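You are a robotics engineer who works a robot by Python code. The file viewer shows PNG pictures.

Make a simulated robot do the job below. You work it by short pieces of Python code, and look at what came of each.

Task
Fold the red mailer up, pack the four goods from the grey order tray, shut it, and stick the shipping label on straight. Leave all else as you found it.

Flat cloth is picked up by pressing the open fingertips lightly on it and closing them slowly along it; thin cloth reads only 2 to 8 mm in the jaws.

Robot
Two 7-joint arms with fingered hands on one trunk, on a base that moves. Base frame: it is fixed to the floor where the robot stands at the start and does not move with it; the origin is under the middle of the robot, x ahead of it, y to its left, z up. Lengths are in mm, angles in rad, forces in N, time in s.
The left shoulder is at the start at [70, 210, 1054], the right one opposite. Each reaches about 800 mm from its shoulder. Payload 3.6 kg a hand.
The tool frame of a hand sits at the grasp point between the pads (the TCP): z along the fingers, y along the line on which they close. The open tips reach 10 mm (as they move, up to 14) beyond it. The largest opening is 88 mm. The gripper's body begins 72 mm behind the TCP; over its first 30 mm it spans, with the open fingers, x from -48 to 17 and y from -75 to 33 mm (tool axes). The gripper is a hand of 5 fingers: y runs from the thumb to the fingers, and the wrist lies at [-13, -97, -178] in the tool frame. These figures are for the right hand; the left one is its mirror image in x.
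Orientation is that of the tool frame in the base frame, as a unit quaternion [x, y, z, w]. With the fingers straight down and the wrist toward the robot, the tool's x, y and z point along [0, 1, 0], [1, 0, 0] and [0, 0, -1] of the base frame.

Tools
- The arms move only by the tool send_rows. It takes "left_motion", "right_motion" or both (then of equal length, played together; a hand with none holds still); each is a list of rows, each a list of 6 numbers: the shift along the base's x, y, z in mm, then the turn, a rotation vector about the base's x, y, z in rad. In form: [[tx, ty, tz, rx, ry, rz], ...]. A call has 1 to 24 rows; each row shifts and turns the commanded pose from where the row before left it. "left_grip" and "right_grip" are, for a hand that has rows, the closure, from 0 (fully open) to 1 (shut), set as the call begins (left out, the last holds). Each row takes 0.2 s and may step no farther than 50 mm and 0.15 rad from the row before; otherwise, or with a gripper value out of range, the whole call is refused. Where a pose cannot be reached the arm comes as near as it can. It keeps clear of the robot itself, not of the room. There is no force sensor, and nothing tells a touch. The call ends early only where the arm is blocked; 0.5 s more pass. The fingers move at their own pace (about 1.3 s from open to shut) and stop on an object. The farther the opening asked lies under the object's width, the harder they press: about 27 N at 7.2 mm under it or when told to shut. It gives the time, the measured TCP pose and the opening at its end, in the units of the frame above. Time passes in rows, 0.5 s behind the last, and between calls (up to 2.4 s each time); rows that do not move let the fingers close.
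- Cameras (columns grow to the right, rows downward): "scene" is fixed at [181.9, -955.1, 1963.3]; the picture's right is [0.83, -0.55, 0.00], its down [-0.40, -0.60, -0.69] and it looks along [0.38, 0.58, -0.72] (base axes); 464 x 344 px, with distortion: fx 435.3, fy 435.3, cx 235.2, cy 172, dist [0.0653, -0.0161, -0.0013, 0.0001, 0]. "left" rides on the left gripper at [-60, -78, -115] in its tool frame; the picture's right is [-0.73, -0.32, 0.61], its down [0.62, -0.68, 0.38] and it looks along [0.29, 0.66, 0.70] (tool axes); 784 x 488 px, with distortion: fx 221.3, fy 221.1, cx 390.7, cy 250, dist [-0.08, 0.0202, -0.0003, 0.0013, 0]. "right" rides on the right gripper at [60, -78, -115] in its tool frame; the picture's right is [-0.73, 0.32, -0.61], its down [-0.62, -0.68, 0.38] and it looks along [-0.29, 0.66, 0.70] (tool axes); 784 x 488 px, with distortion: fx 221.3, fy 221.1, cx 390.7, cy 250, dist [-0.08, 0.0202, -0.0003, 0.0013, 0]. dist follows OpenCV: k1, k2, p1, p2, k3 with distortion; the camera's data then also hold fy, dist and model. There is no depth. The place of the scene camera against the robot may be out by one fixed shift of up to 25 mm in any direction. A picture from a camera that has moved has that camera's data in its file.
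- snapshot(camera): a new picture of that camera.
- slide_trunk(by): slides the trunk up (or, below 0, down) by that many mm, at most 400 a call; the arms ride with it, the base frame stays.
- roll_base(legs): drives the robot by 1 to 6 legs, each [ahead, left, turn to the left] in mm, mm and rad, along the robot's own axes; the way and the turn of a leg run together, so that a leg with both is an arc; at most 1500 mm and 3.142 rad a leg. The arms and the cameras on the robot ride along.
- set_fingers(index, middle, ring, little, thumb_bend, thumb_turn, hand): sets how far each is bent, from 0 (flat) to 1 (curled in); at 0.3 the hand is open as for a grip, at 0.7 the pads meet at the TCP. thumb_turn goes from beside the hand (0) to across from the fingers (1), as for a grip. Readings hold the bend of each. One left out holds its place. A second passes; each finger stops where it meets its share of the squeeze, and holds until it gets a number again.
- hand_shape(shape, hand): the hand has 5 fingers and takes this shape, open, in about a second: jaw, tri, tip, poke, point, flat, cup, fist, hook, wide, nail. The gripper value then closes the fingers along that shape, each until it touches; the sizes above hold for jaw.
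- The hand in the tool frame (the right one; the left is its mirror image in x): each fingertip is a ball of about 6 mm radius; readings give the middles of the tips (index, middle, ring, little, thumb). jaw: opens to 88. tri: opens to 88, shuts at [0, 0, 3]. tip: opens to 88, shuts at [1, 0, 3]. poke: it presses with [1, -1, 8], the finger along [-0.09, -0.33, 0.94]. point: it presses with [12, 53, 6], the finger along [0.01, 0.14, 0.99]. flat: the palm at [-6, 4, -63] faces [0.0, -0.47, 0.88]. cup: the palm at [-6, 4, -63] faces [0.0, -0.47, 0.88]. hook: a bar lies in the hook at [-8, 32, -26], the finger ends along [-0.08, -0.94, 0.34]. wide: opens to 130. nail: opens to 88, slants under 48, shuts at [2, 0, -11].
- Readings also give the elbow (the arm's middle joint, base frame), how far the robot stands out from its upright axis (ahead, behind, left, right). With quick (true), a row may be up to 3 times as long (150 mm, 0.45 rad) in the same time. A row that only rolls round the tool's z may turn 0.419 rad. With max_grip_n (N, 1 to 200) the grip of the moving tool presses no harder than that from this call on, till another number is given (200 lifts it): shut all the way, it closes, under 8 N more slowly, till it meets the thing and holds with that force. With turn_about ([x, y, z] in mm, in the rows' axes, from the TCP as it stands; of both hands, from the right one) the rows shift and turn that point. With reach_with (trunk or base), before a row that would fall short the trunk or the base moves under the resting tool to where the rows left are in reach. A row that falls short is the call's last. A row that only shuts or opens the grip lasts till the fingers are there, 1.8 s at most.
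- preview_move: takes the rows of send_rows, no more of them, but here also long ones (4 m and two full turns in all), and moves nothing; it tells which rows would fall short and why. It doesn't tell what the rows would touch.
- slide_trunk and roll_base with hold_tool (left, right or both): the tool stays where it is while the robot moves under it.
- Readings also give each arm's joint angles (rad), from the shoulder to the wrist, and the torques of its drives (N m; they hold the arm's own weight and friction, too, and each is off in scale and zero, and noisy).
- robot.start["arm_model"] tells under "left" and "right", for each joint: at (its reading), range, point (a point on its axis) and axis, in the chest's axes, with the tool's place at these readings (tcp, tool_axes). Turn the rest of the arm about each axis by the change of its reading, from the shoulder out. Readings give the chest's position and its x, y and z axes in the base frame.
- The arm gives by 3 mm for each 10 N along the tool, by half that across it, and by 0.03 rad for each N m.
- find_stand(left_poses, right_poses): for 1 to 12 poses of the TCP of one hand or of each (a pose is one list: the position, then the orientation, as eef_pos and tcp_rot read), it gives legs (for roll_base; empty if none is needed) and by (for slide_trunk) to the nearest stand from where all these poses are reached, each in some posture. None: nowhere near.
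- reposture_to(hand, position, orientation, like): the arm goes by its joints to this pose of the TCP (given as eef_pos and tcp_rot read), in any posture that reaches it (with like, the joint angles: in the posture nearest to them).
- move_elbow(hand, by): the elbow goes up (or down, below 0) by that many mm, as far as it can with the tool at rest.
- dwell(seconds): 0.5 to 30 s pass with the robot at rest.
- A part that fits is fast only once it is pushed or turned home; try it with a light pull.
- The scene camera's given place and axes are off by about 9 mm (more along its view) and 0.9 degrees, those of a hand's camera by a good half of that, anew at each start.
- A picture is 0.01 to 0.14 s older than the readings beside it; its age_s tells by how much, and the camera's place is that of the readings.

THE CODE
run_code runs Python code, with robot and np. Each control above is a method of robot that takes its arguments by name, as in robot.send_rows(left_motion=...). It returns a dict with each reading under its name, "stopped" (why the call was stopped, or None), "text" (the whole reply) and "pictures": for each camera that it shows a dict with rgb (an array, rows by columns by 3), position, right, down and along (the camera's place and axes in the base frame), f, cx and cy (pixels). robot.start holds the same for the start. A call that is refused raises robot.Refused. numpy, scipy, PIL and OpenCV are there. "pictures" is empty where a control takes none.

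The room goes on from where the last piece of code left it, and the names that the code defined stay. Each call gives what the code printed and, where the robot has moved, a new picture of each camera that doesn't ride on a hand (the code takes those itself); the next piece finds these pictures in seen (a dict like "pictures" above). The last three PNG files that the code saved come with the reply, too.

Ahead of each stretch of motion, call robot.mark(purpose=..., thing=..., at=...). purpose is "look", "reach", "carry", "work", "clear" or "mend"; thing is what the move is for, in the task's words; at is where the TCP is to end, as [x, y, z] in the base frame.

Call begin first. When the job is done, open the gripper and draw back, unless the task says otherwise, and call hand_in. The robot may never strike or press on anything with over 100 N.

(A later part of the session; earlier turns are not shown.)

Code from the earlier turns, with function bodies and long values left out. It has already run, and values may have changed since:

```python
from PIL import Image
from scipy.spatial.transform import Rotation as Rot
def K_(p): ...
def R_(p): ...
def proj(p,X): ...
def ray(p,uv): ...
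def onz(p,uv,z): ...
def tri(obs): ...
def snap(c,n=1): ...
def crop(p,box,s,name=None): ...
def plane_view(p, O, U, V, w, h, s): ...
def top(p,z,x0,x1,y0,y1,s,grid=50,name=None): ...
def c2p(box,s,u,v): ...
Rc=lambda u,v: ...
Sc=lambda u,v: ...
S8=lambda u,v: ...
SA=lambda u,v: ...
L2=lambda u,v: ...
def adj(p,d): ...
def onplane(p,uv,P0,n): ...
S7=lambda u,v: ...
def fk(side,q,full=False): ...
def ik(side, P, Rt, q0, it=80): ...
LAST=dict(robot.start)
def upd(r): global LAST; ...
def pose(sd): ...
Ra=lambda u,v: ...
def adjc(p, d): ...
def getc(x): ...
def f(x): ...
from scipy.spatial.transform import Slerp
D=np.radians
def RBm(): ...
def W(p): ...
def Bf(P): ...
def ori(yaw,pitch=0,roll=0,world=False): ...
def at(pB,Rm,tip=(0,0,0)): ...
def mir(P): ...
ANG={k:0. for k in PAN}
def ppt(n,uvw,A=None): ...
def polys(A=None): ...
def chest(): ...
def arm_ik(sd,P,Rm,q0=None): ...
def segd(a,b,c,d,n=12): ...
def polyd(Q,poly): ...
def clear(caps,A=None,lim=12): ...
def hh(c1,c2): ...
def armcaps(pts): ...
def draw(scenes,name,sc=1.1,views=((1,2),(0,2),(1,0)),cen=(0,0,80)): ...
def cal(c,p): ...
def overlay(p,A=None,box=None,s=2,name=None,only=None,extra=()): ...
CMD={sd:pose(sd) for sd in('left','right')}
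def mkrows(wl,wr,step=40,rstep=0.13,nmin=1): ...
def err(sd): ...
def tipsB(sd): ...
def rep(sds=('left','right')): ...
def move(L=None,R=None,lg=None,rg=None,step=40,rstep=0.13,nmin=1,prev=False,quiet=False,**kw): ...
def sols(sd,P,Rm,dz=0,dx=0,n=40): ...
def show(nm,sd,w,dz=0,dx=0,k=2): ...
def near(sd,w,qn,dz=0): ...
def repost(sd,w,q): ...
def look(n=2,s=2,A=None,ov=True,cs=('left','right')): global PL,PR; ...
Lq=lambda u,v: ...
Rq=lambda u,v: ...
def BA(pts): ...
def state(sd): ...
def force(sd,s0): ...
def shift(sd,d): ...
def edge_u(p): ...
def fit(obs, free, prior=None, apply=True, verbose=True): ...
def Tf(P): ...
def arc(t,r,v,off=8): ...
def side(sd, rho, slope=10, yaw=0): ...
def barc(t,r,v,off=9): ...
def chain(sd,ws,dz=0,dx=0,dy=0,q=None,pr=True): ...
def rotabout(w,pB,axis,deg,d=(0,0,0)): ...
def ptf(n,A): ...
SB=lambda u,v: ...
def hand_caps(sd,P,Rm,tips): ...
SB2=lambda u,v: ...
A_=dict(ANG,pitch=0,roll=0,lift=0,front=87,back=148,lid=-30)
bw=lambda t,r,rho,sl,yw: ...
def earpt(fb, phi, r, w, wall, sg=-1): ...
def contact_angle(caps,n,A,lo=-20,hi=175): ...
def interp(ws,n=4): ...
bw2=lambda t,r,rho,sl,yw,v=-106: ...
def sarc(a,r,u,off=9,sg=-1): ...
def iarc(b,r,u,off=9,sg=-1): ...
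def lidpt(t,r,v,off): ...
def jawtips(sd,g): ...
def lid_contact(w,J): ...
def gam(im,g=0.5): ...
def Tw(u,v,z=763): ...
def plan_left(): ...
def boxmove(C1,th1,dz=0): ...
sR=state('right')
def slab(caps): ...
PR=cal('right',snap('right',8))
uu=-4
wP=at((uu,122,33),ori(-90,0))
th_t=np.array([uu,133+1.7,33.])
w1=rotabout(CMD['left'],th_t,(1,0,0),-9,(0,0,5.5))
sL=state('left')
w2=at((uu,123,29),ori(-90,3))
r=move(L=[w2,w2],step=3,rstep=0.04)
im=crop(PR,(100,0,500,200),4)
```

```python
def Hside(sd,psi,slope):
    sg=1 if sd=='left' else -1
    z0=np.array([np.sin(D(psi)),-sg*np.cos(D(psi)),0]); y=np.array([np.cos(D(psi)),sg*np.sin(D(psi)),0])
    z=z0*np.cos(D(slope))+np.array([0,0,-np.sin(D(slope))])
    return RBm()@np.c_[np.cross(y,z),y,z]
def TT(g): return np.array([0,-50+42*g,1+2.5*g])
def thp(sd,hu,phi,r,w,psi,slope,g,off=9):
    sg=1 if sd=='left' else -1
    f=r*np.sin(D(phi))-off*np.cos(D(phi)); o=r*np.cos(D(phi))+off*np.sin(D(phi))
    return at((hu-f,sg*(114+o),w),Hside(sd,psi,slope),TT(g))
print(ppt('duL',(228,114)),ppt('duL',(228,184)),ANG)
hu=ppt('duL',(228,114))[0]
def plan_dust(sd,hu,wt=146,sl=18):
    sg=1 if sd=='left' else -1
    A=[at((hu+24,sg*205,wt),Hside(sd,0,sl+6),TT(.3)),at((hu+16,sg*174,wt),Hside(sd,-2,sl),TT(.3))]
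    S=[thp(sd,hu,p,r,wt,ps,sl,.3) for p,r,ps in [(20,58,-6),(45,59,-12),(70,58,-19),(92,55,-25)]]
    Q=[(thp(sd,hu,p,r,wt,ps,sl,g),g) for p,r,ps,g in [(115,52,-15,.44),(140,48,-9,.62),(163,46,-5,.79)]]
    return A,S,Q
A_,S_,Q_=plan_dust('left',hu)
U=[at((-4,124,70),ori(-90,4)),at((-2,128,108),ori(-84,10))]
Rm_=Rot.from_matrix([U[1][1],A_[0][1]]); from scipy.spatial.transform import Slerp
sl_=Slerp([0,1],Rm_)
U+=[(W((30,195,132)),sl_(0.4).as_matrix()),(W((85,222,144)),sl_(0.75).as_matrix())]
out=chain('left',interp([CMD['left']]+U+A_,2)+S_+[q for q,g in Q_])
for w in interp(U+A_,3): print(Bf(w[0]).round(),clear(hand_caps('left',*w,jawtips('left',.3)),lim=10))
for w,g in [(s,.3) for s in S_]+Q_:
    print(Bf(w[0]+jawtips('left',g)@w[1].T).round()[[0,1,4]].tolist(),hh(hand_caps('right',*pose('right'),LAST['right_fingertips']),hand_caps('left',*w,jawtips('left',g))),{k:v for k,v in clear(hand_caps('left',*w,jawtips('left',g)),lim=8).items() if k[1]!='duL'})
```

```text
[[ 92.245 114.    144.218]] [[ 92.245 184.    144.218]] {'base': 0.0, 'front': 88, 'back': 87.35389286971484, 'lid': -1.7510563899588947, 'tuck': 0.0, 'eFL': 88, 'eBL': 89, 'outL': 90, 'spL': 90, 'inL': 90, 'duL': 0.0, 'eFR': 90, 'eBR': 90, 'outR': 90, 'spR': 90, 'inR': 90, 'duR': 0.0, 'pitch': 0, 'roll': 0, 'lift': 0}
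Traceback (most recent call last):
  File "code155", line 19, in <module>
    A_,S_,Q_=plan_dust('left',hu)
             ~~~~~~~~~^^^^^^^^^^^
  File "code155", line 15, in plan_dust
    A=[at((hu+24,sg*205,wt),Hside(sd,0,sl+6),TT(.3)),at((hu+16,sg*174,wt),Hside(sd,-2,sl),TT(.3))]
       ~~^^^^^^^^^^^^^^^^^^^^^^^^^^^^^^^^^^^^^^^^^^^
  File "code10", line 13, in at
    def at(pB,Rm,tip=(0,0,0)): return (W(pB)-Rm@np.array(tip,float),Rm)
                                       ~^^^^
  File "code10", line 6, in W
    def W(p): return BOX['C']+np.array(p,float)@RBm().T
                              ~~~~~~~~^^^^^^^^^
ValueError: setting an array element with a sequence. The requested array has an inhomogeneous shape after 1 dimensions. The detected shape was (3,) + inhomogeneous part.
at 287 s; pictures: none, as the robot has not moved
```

```python
hu=ppt('duL',(228,114))[0][0]
A_,S_,Q_=plan_dust('left',hu)
U=[at((-4,124,70),ori(-90,4)),at((-2,128,108),ori(-84,10))]
Rm_=Rot.from_matrix(np.array([U[1][1],A_[0][1]])); from scipy.spatial.transform import Slerp
sl_=Slerp([0,1],Rm_)
U+=[(W((30,195,132)),sl_(0.4).as_matrix()),(W((85,222,144)),sl_(0.75).as_matrix())]
out=chain('left',interp([CMD['left']]+U+A_,2)+S_+[q for q,g in Q_])
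for w in interp(U+A_,3): print(Bf(w[0]).round(),clear(hand_caps('left',*w,jawtips('left',.3)),lim=10))
for w,g in [(s,.3) for s in S_]+Q_:
    print(Bf(w[0]+jawtips('left',g)@w[1].T).round()[[0,1,4]].tolist(),hh(hand_caps('right',*pose('right'),LAST['right_fingertips']),hand_caps('left',*w,jawtips('left',g))),{k:v for k,v in clear(hand_caps('left',*w,jawtips('left',g)),lim=8).items() if k[1]!='duL'})
```

```text
[ 0.26  0.73 -0.68  1.98  1.22 -1.15 -0.81] err 0.0 0.0 mg 0.26 elb [-166. -444.] 977.0 wr [  59. -631.] 984.0
[ 0.27  0.75 -0.65  2.03  1.25 -1.18 -0.77] err 0.0 0.0 mg 0.24 elb [-163. -440.] 982.0 wr [  59. -629.] 1004.0
[ 0.24  0.78 -0.6   2.08  1.28 -1.14 -0.73] err 0.0 0.0 mg 0.27 elb [-171. -432.] 987.0 wr [  53. -618.] 1017.0
[ 0.21  0.81 -0.55  2.13  1.32 -1.1  -0.69] err 0.0 0.0 mg 0.31 elb [-178. -424.] 992.0 wr [  46. -608.] 1029.0
[ 0.1   0.88 -0.38  2.05  1.55 -1.   -0.62] err 0.1 0.0 mg 0.41 elb [-202. -407.] 1004.0 wr [  52. -550.] 1020.0
[-0.02  0.92 -0.24  1.96  1.76 -0.92 -0.54] err 0.1 0.0 mg 0.49 elb [-224. -396.] 1013.0 wr [  50. -500.] 1008.0
[-0.03  0.89 -0.19  1.87  1.85 -0.87 -0.39] err 0.0 0.0 mg 0.55 elb [-226. -401.] 1006.0 wr [  56. -477.] 995.0
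[-0.03  0.88 -0.16  1.81  1.89 -0.79 -0.19] err 0.0 0.0 mg 0.63 elb [-227. -405.] 1002.0 wr [  60. -462.] 984.0
[ 0.06  0.84 -0.23  1.74  1.85 -0.7   0.02] err 0.0 0.0 mg 0.72 elb [-209. -414.] 995.0 wr [  77. -471.] 976.0
[ 0.15  0.81 -0.32  1.69  1.77 -0.6   0.26] err 0.0 0.0 mg 0.82 elb [-190. -421.] 991.0 wr [  95. -484.] 970.0
[ 0.14  0.76 -0.32  1.68  1.8  -0.6   0.23] err 0.0 0.0 mg 0.81 elb [-190. -431.] 982.0 wr [  95. -495.] 962.0
[ 0.14  0.72 -0.32  1.67  1.83 -0.61  0.2 ] err 0.0 0.0 mg 0.81 elb [-190. -442.] 972.0 wr [  95. -508.] 953.0
[ 0.08  0.74 -0.29  1.73  1.87 -0.65  0.15] err 0.0 0.0 mg 0.76 elb [-203. -437.] 974.0 wr [  80. -508.] 952.0
[ 0.07  0.74 -0.3   1.76  1.91 -0.73  0.1 ] err 0.0 0.0 mg 0.69 elb [-206. -437.] 973.0 wr [  76. -514.] 952.0
[ 0.11  0.72 -0.36  1.75  1.91 -0.81  0.08] err 0.0 0.0 mg 0.6 elb [-194. -443.] 970.0 wr [  84. -532.] 952.0
[ 0.2   0.67 -0.43  1.71  1.91 -0.88  0.06] err 0.0 0.0 mg 0.53 elb [-174. -456.] 966.0 wr [ 101. -553.] 952.0
[ 0.11  0.69 -0.45  1.84  1.76 -0.64  0.23] err 0.0 0.0 mg 0.67 elb [-196. -450.] 964.0 wr [  69. -574.] 953.0
[ 0.11  0.7  -0.5   1.89  1.58 -0.49  0.41] err 0.0 0.0 mg 0.62 elb [-198. -451.] 963.0 wr [  58. -594.] 953.0
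[ 0.12  0.68 -0.53  1.91  1.41 -0.42  0.59] err 0.1 0.0 mg 0.6 elb [-195. -454.] 961.0 wr [  54. -607.] 953.0
[ -3. 125.  83.] {}
[ -3. 127.  95.] {}
[ -2. 128. 108.] {}
[  9. 150. 116.] {}
[ 19. 173. 124.] {}
[ 30. 195. 132.] {('f2', 'duL'): 6, ('t2', 'duL'): 7, ('t3', 'duL'): 8}
[ 48. 204. 136.] {('f0', 'duL'): 8, ('t0', 'duL'): 9, ('f1', 'duL'): 9, ('t1', 'duL'): 3, ('t2', 'duL'): 7}
[ 67. 213. 140.] {('t0', 'duL'): 1}
[ 85. 222. 144.] {}
[108. 217. 145.] {}
[131. 212. 146.] {}
[154. 207. 147.] {}
[151. 196. 147.] {}
[148. 185. 147.] {}
[146. 174. 147.] {('t4', 'duL'): 9}
[[154.0, 160.0, 150.0], [155.0, 164.0, 137.0], [81.0, 170.0, 146.0]] (186, 'palm', 't4') {}
[[128.0, 143.0, 150.0], [129.0, 147.0, 137.0], [57.0, 161.0, 146.0]] (171, 'palm', 't4') {}
[[109.0, 115.0, 150.0], [111.0, 118.0, 137.0], [41.0, 141.0, 146.0]] (151, 'palm', 't4') {}
[[102.0, 87.0, 150.0], [104.0, 90.0, 137.0], [37.0, 120.0, 146.0]] (130, 'palm', 't1') {('t0', 'lid'): 3, ('t1', 'lid'): 7}
[[100.0, 81.0, 150.0], [101.0, 84.0, 137.0], [41.0, 98.0, 145.0]] (115, 'palm', 't4') {('t0', 'lid'): 1, ('t1', 'lid'): 4, ('t2', 'lid'): 6}
[[100.0, 72.0, 150.0], [101.0, 76.0, 137.0], [55.0, 81.0, 146.0]] (105, 'palm', 't4') {('t0', 'lid'): 1, ('t1', 'lid'): 3, ('t2', 'lid'): 5}
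[[102.0, 67.0, 150.0], [102.0, 71.0, 137.0], [71.0, 72.0, 146.0]] (105, 'palm', 't4') {('t0', 'lid'): 3, ('t1', 'lid'): 5, ('t2', 'lid'): 6}
at 287 s; pictures: none, as the robot has not moved
```

```python
robot.mark(purpose='clear',thing='left side wall of the red mailer',at=U[1][0].round().tolist())
move(L=[at((-4,123,36),ori(-90,3)),at((-4,123,40),ori(-90,3))]+U[:2],lg=0.3,step=30)
print(LAST['left_fingertips'],force('right',sR))
look(6,2,cs=('left',))
im=crop(PR,(100,0,500,200),4); Image.fromarray(np.clip((np.array(im)[...,0]/255.)**0.5*330,0,255).astype(np.uint8)).save('a.png')
crop(PR,(190,120,380,160),8,'b.png');
```

```text
left B [ -0.8 124.6 109.7] err [ 1.2 -3.4  1.7] [ 0.3 -0.2  0.1] open 63.2 q [0.22, 0.813, -0.553, 2.131, 1.306, -1.101, -0.677]
[[-4.5, 36.9, 3.1], [9.8, 35.9, 3.9], [23.4, 36.7, 0.0], [36.0, 38.1, -11.3], [0.2, -37.8, 3.4]] (array([-2.1, -2.9, 26.9]), array([  2.6,   0.7, -20.3]))
at 288 s; pictures: scene, l.png, a.png, b.png
```

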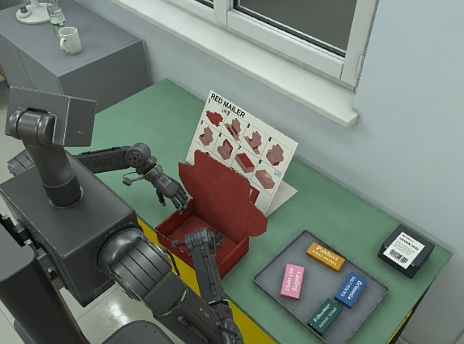

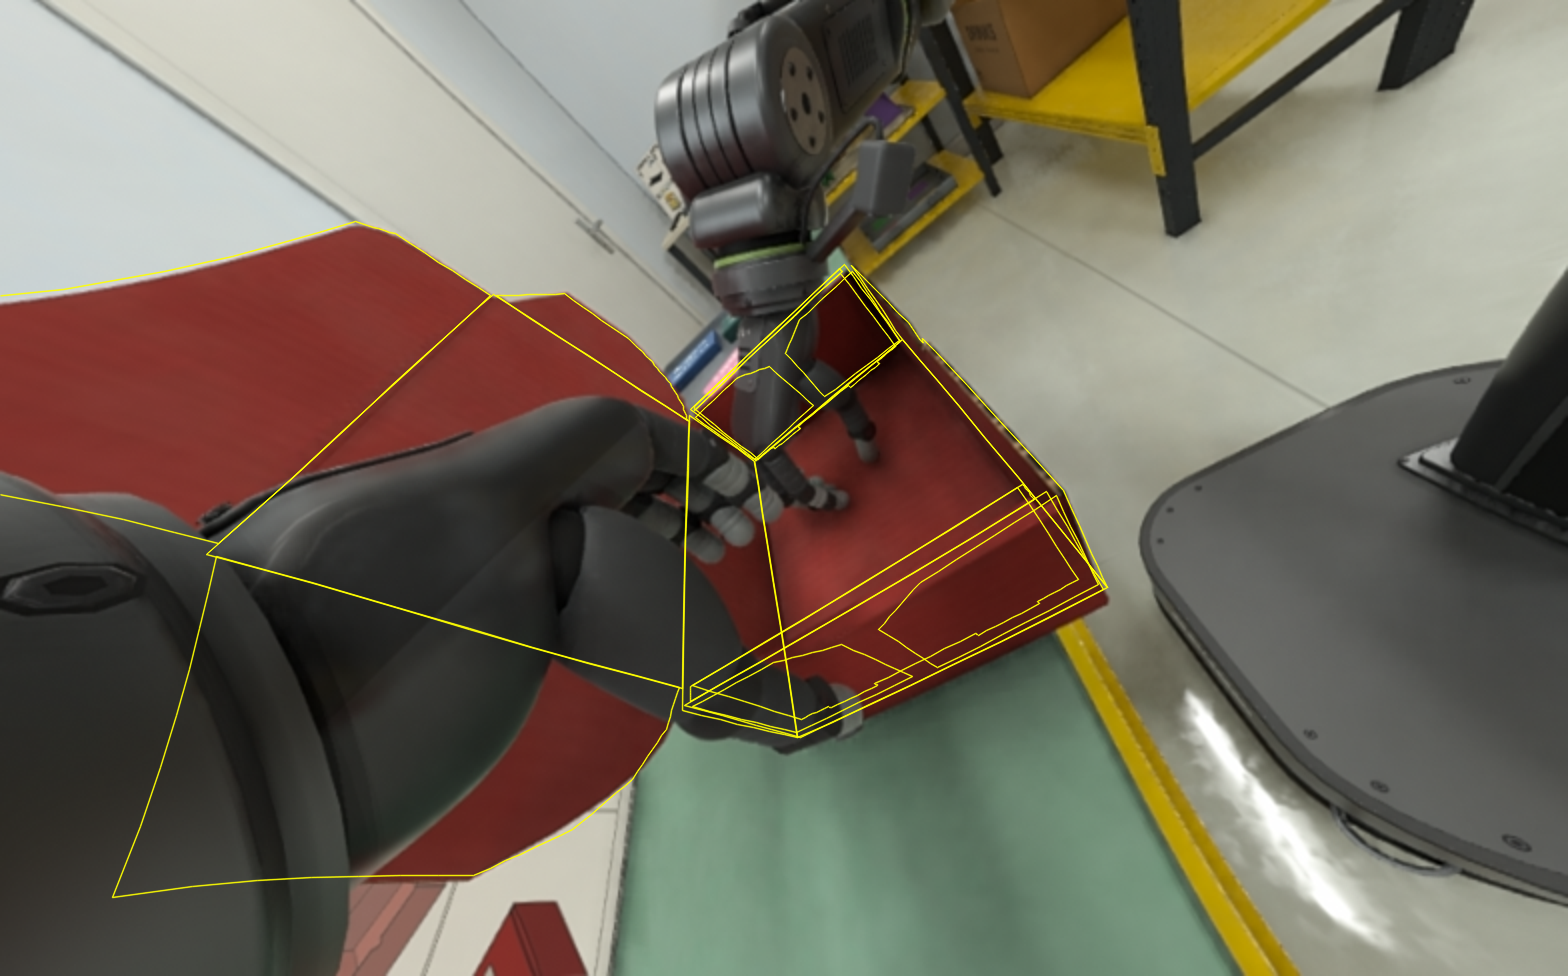

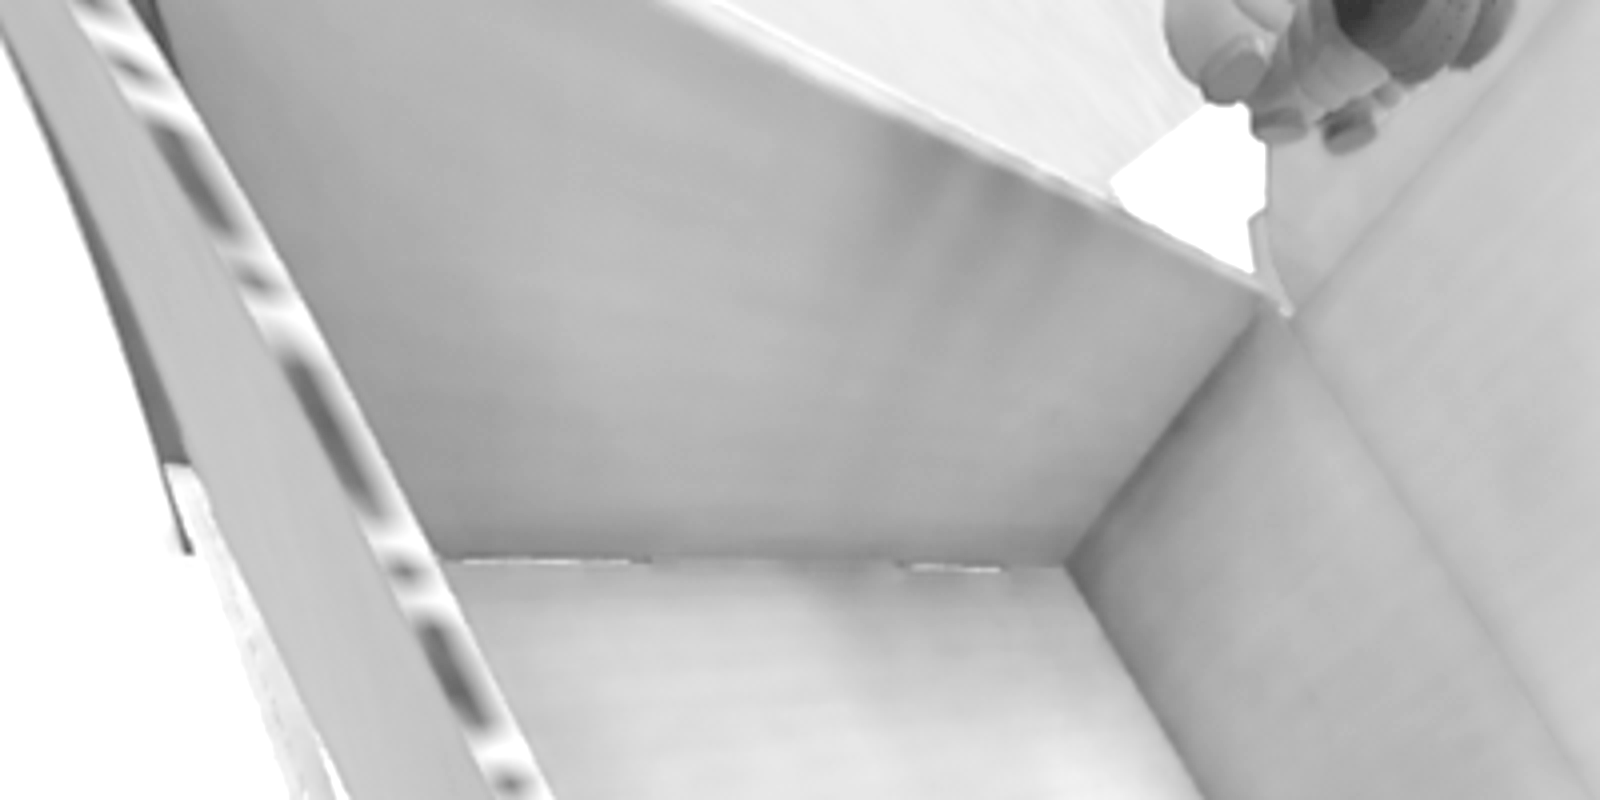

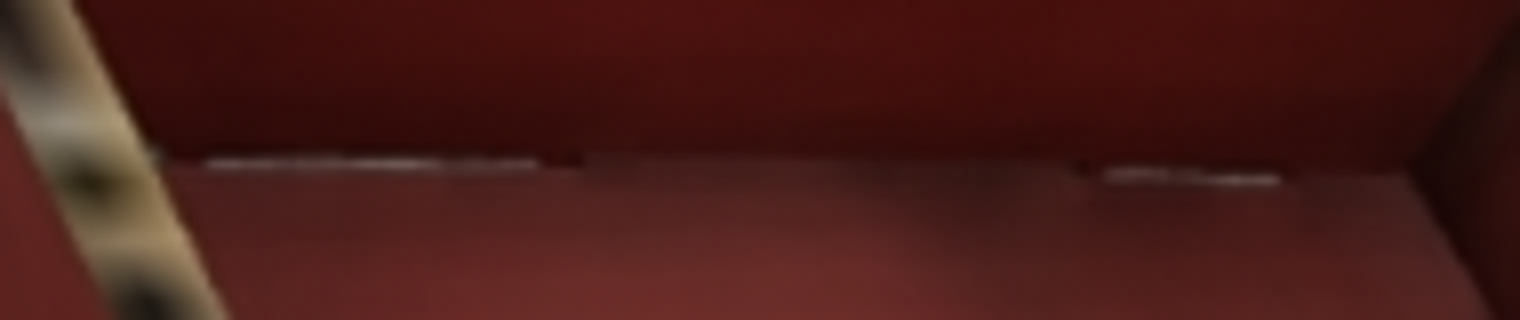

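```python
PL=cal('left',snap('left',12)); PR=cal('right',snap('right',12))
im=crop(PL,(360,150,470,240),10); Image.fromarray(gam(im,0.55)).save('a.png')
im=crop(PR,(195,125,365,155),9); Image.fromarray(gam(im,0.55)).save('b.png')
g=PR['rgb'][134:147,215:256:5].astype(int); print(g[...,1].T); print(g[...,0].T)
g=PR['rgb'][134:147,270:320:10].astype(int); print(g[...,0].T)
g=PR['rgb'][134:147,330:348:4].astype(int); print(g[...,1].T)
print(Bf(PR['position']),Bf(PL['position']))
for v in (116,118,120):
    print(v,proj(PR,W((-43,v,0))),proj(PR,W((-43,v,2))),proj(PR,W((0,v,0))))
```

```text
[[12 11 11 10  9 13 36 34 30 30 29 30 30]
 [11 11 10 10  8 23 63 40 30 30 30 31 30]
 [11 11 11 11 10 29 57 39 32 30 30 31 30]
 [11 11 11 11 13 35 61 44 34 31 32 30 31]
 [12 11 11 10  9 28 76 40 32 31 31 31 30]
 [12 11 11 11 10 32 84 48 34 33 32 32 32]
 [11 11 11 11 11 22 47 43 34 34 32 33 32]
 [12 11 11 11 11 22 48 43 32 32 31 33 33]
 [12 13 12 13 11 22 59 41 32 33 33 34 34]]
[[ 49  48  46  44  39  41  65  70  70  73  71  73  74]
 [ 48  47  46  44  36  46  87  71  69  72  73  74  74]
 [ 49  49  48  46  41  54  82  71  70  72  74  75  75]
 [ 49  48  48  46  44  61  87  76  74  76  77  76  76]
 [ 50  49  48  46  41  53 100  73  74  77  77  77  77]
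 [ 52  51  50  48  42  56 106  78  74  78  79  79  79]
 [ 51  51  50  49  46  52  75  76  75  78  78  79  79]
 [ 53  51  50  49  45  51  76  75  71  75  76  78  80]
 [ 53  52  50  51  46  52  87  74  72  77  78  80  81]]
[[58 58 56 55 53 58 65 67 71 73 78 80 82]
 [60 59 56 55 52 57 64 66 69 73 77 82 83]
 [59 56 55 53 53 57 68 69 71 73 78 81 82]
 [57 53 53 51 50 49 51 54 56 61 66 71 74]
 [57 55 53 52 50 48 51 52 52 55 58 60 62]]
[[12 12 12 11 11 10 19 51 41 23 22 21 23]
 [12 12 12 11 11 10 17 44 39 23 22 21 22]
 [14 12 12 12 12 11 14 34 40 24 22 21 23]
 [13 13 12 12 12 12 11 22 60 33 26 25 25]
 [13 12 12 12 11 11 10 23 64 36 28 26 27]]
[-101.      -0.908  128.976] [-70.311 208.864 202.867]
116 [[235.359 142.27 ]] [[235.71 140.01]] [[295.227 142.399]]
118 [[234.096 139.807]] [[234.435 137.527]] [[294.087 140.349]]
120 [[232.837 137.352]] [[233.163 135.053]] [[292.952 138.306]]
at 288 s; pictures: a.png, b.png
```

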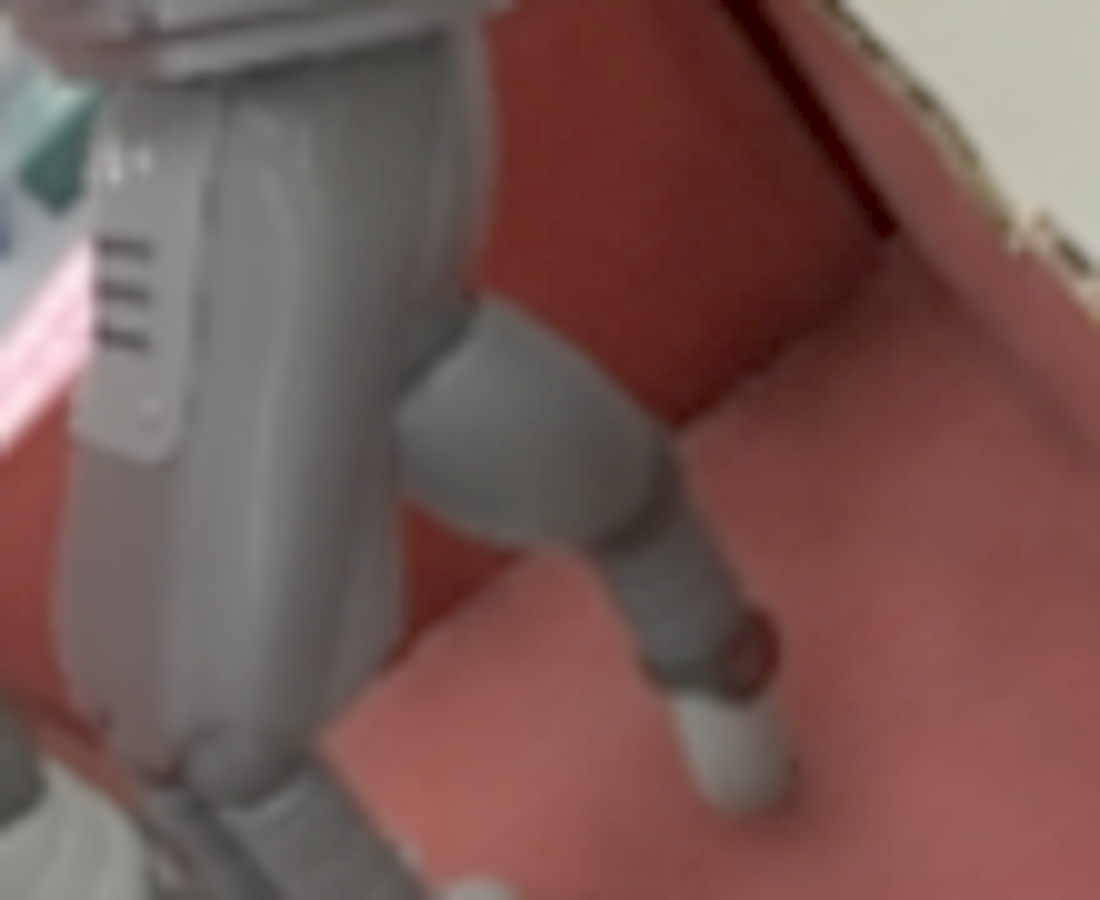

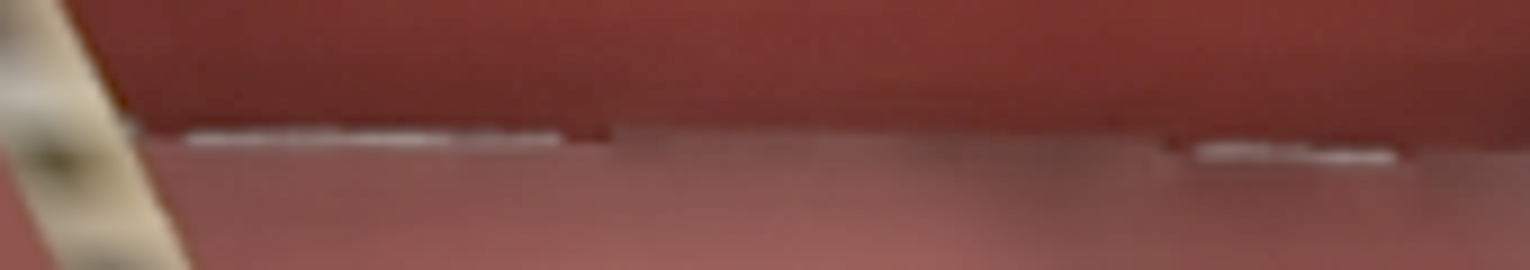

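```python
TP=np.array([2.5,12.5,3.4])
robot.mark(purpose='work',thing='left side wall of the red mailer',at=W((0,133,80)).round().tolist())
move(L=[at((-1,123,104),ori(-90,2),TP),at((-1,123,95),ori(-90,0),TP)],lg=0.86,nmin=2)
print(tipsB('left')); sL=state('left')
dv=120.5-tipsB('left')[:2,1].mean(); print(dv)
def white():
    p=cal('right',snap('right',8)); g=p['rgb'].astype(float)[...,1]
    out=[]
    for c0,c1 in((218,255),(330,347)):
        s=g[130:152,c0:c1].mean(1); out.append(s.round().astype(int).tolist())
    return p,out
move(L=[at((-1,123+dv,73),ori(-90,0),TP)],step=5)
print(force('left',sL),tipsB('left'))
PR,o=white(); print(o)
im=crop(PR,(100,0,500,200),4); Image.fromarray(np.clip((np.array(im)[...,0]/255.)**0.5*330,0,255).astype(np.uint8)).save('a.png')
im=crop(PR,(195,125,365,155),9); Image.fromarray(gam(im,0.55)).save('b.png')
PL=cal('left',snap('left',3)); crop(PL,(250,150,600,420),4,'l.png');
```

```text
left B [ -2.1 132.4 100.6] err [ 1.4 -3.1  2.2] [-0.  -0.1  0.2] open 14.3 q [0.415, 0.845, -0.754, 2.103, 1.276, -1.194, -0.641]
[[ -7.3 122.8  97.3]
 [  6.9 119.9  97.7]
 [ 21.2 120.9  99.4]
 [ 33.9 118.6 110.6]
 [ -3.3 143.7  99.7]]
-0.8499999999999943
left B [ -2.6 129.4  84.8] err [ 0.9 -5.2  8.4] [-0.8 -0.6  0.2] open 13.8 q [0.393, 0.827, -0.77, 2.066, 1.255, -1.157, -0.677]
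(array([ 1.1, -2.6, 19.6]), array([  1.4,  -3.8, -16.4])) [[ -8.1 120.1  83. ]
 [  6.9 120.1  84.6]
 [ 20.7 117.9  84. ]
 [ 33.3 115.7  95.3]
 [ -3.  142.3  82.2]]
[[13, 12, 12, 11, 11, 11, 11, 10, 10, 19, 30, 30, 31, 30, 31, 32, 32, 32, 33, 33, 35, 36], [14, 13, 13, 13, 13, 12, 12, 12, 12, 11, 12, 23, 31, 30, 29, 27, 27, 28, 29, 29, 30, 31]]
at 291 s; pictures: scene, a.png, b.png, l.png
```

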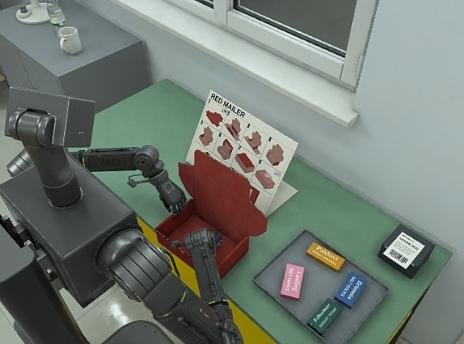

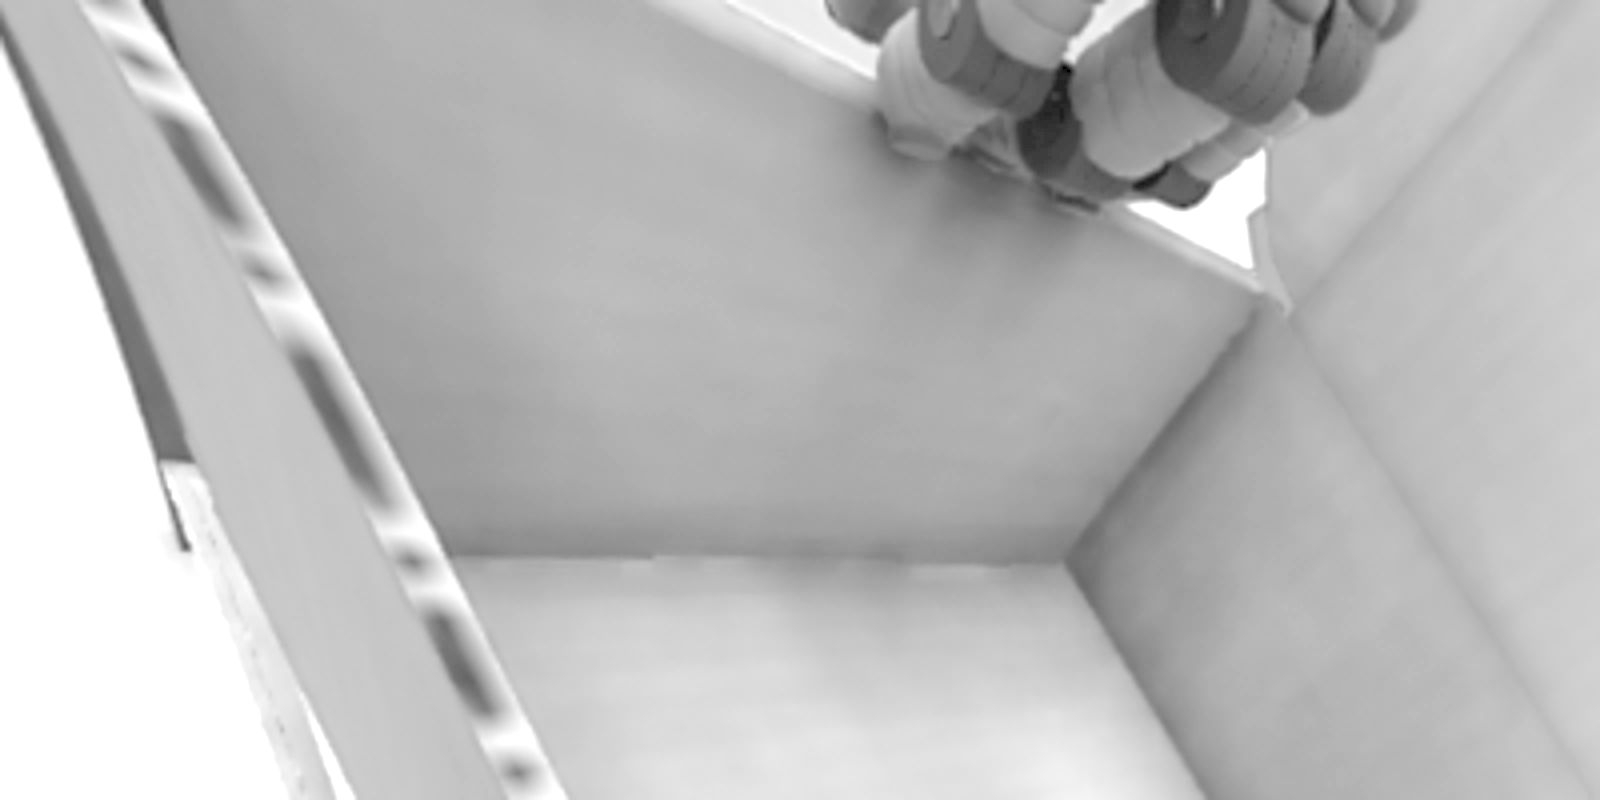

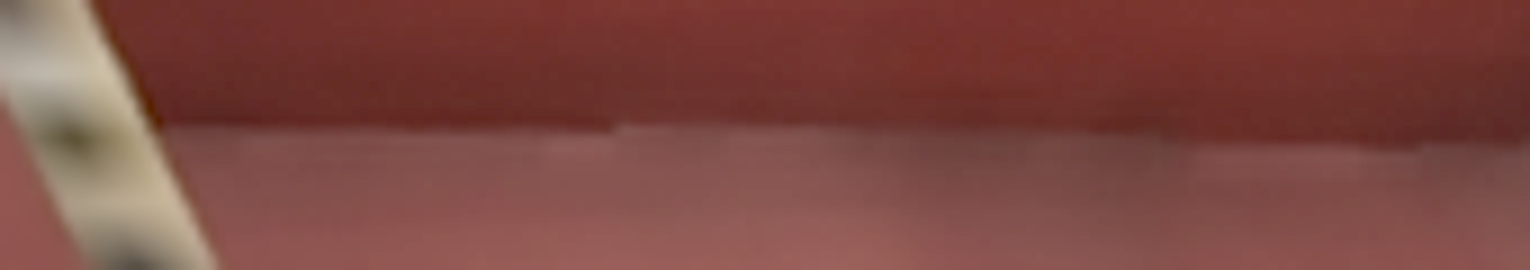

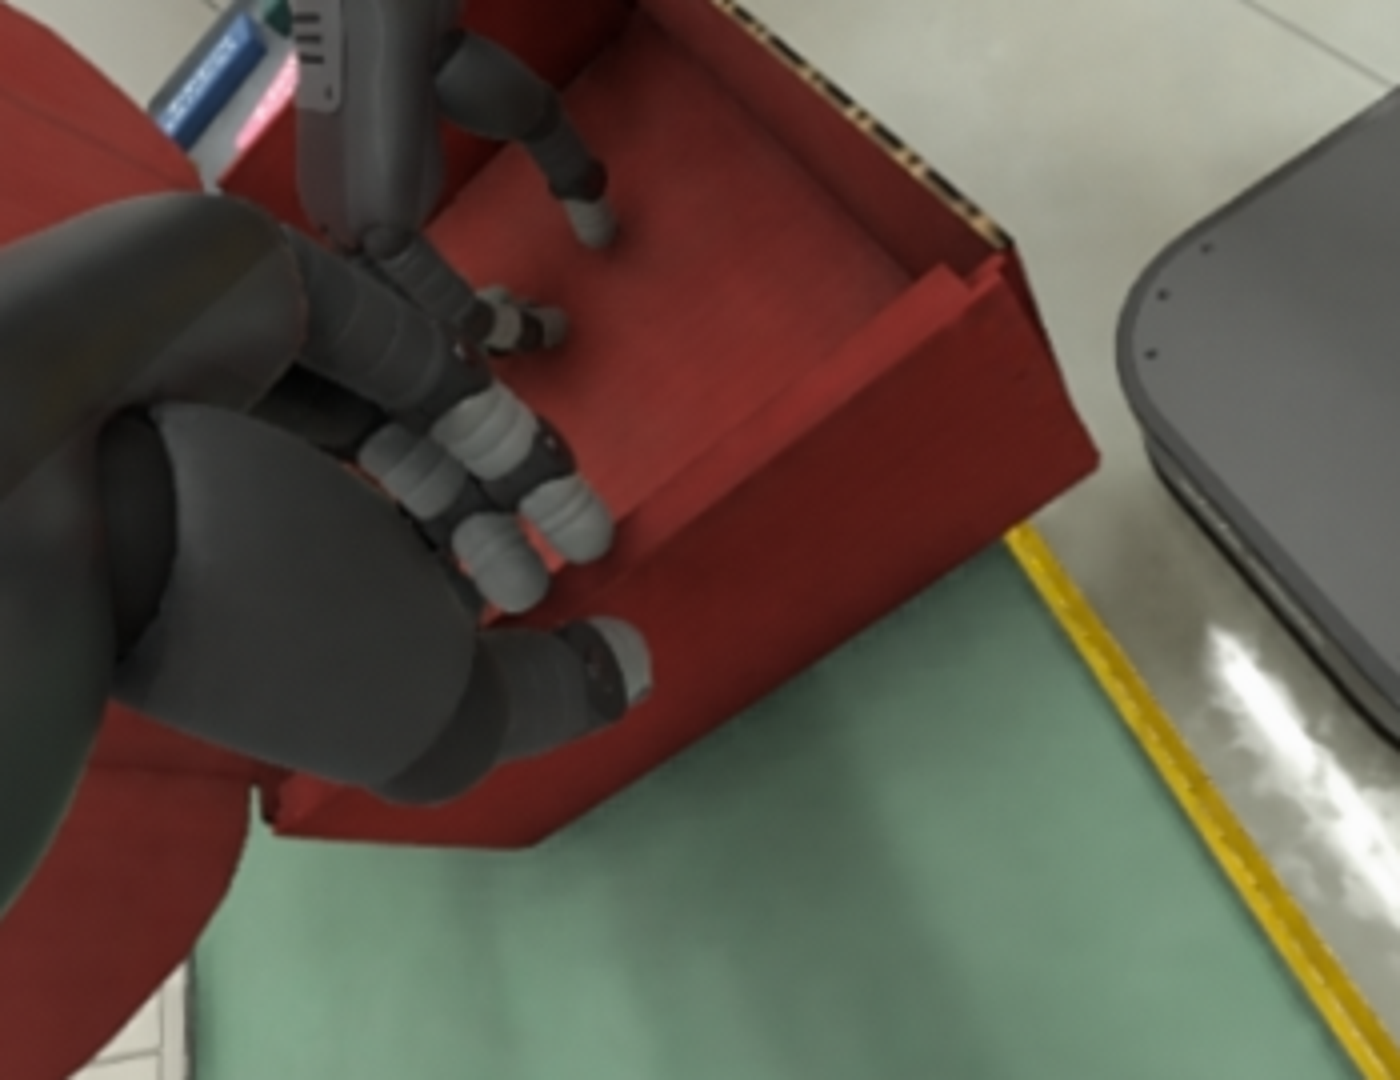

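```python
move(L=[shift('left',(0,1.5,-5))],nmin=2)
print(force('left',sL),tipsB('left'))
robot.mark(purpose='reach',thing='left dust flap of the red mailer',at=A_[1][0].round().tolist())
move(L=[at((-1,126,98),ori(-90,2),TP),at((0,150,116),ori(-80,14))],step=30)
PR,o=white(); print(o)
im=crop(PR,(195,125,365,155),9); Image.fromarray(gam(im,0.55)).save('b.png')
PL=cal('left',snap('left',12))
overlay(PL,s=2,name='l.png');
```

```text
left B [ -2.  128.2  83. ] err [ 1.5 -7.9 11.6] [-0.9 -0.9  0.1] open 13.6 q [0.389, 0.826, -0.771, 2.063, 1.253, -1.148, -0.686]
(array([ 0.2, -5.4, 29.7]), array([  1.9,  -4.5, -18.1])) [[ -7.8 115.6  79.9]
 [  6.7 119.7  83.1]
 [ 21.3 116.6  82.4]
 [ 33.8 114.4  93.7]
 [ -2.4 141.1  80.4]]
left B [  1.2 147.2 117.6] err [ 1.2 -2.8  1.6] [ 0.3 -0.3  0.4] open 13.6 q [0.204, 0.983, -0.585, 2.152, 1.435, -0.89, -0.7]
[[13, 13, 12, 12, 12, 11, 11, 11, 10, 10, 21, 32, 33, 32, 32, 32, 32, 32, 32, 33, 34, 35], [16, 15, 14, 14, 14, 14, 14, 13, 13, 12, 11, 14, 30, 32, 33, 31, 32, 33, 34, 35, 36, 36]]
at 294 s; pictures: scene, b.png, l.png
```

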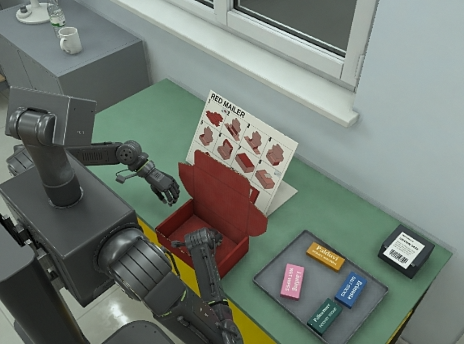

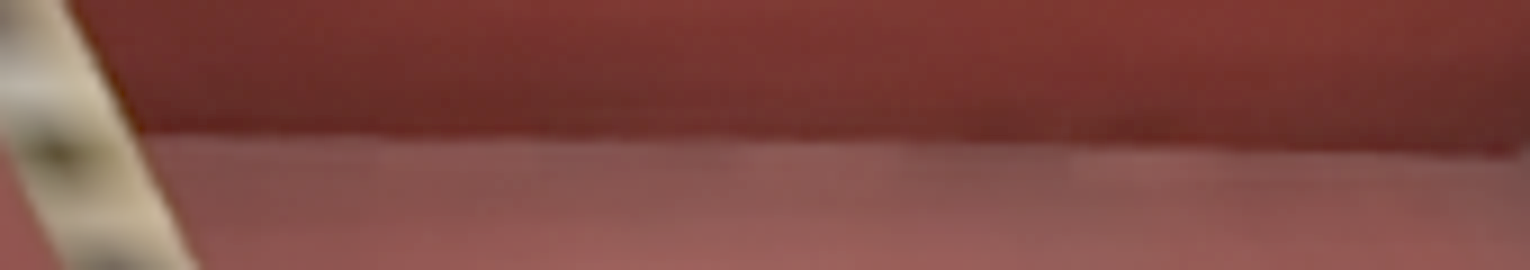

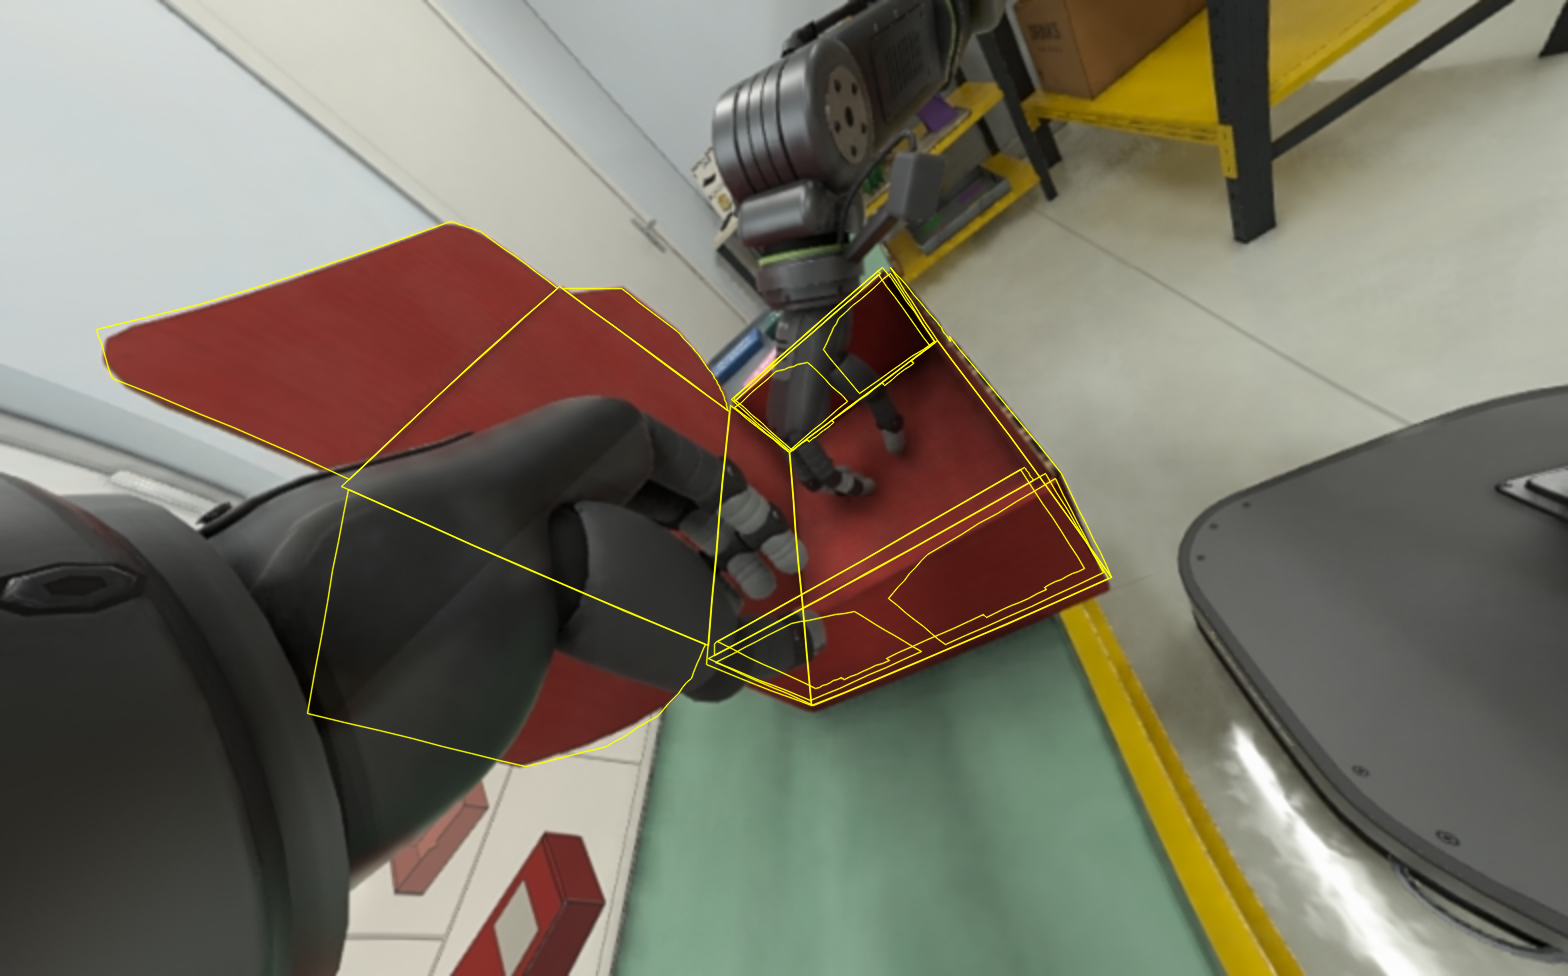

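```python
sl_=Slerp([0,1],Rot.from_matrix(np.array([CMD['left'][1],A_[0][1]])))
U=[(W((24,207,134)),sl_(0.38).as_matrix()),(W((84,230,144)),sl_(0.74).as_matrix())]
for w in interp([CMD['left']]+U+A_,3):
    c=clear(hand_caps('left',*w,jawtips('left',.3)),lim=8)
    if c: print(Bf(w[0]).round(),c)
move(L=U+A_,lg=0.3,step=32)
print(tipsB('left'))
look(2,2,cs=('left',))
```

```text
left B [147.  173.1 147.5] err [ 1.3 -1.2  1. ] [ 0.1 -0.3  0.1] open 61.9 q [0.227, 0.859, -0.529, 1.681, 2.063, -0.449, 0.086]
[[183.2 166.8 151.1]
 [184.1 172.1 137.4]
 [184.1 178.5 125.3]
 [183.6 192.4 118.3]
 [109.9 171.9 146.4]]
at 298 s; pictures: scene, l.png
```

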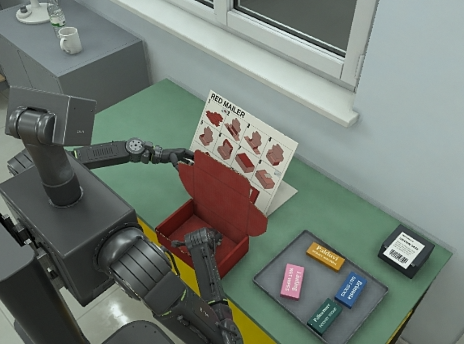

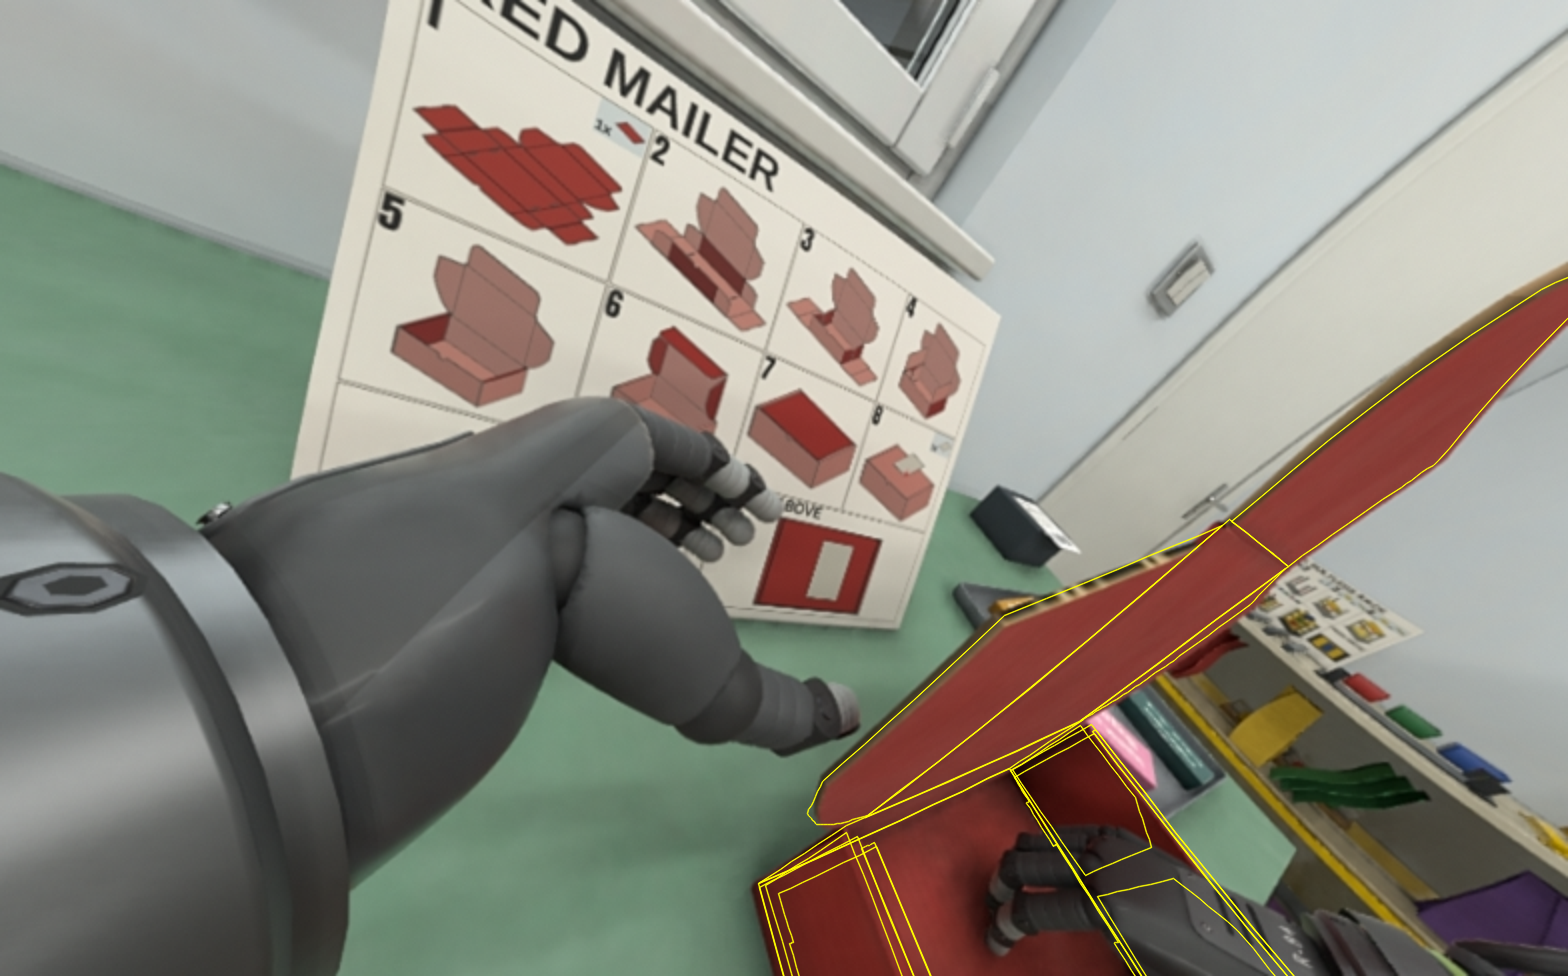

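```python
Pcard=cal('left',snap('left',10))
robot.mark(purpose='work',thing='left dust flap of the red mailer',at=Q_[-1][0][0].round().tolist())
move(L=S_,step=16)
print(tipsB('left'))
ANG['duL']=90
look(3,2)
```

```text
left B [ 73.1 104.6 146.6] err [ 1.6 -2.2  0.1] [ 0.1  0.2 -0.2] open 64.5 q [0.295, 0.787, -0.62, 1.705, 2.075, -0.754, -0.016]
[[104.   84.4 150. ]
 [106.7  88.9 136.2]
 [109.1  94.8 124.1]
 [115.2 109.1 117.4]
 [ 35.1 120.2 146.6]]
at 300 s; pictures: scene, l.png, r.png
```

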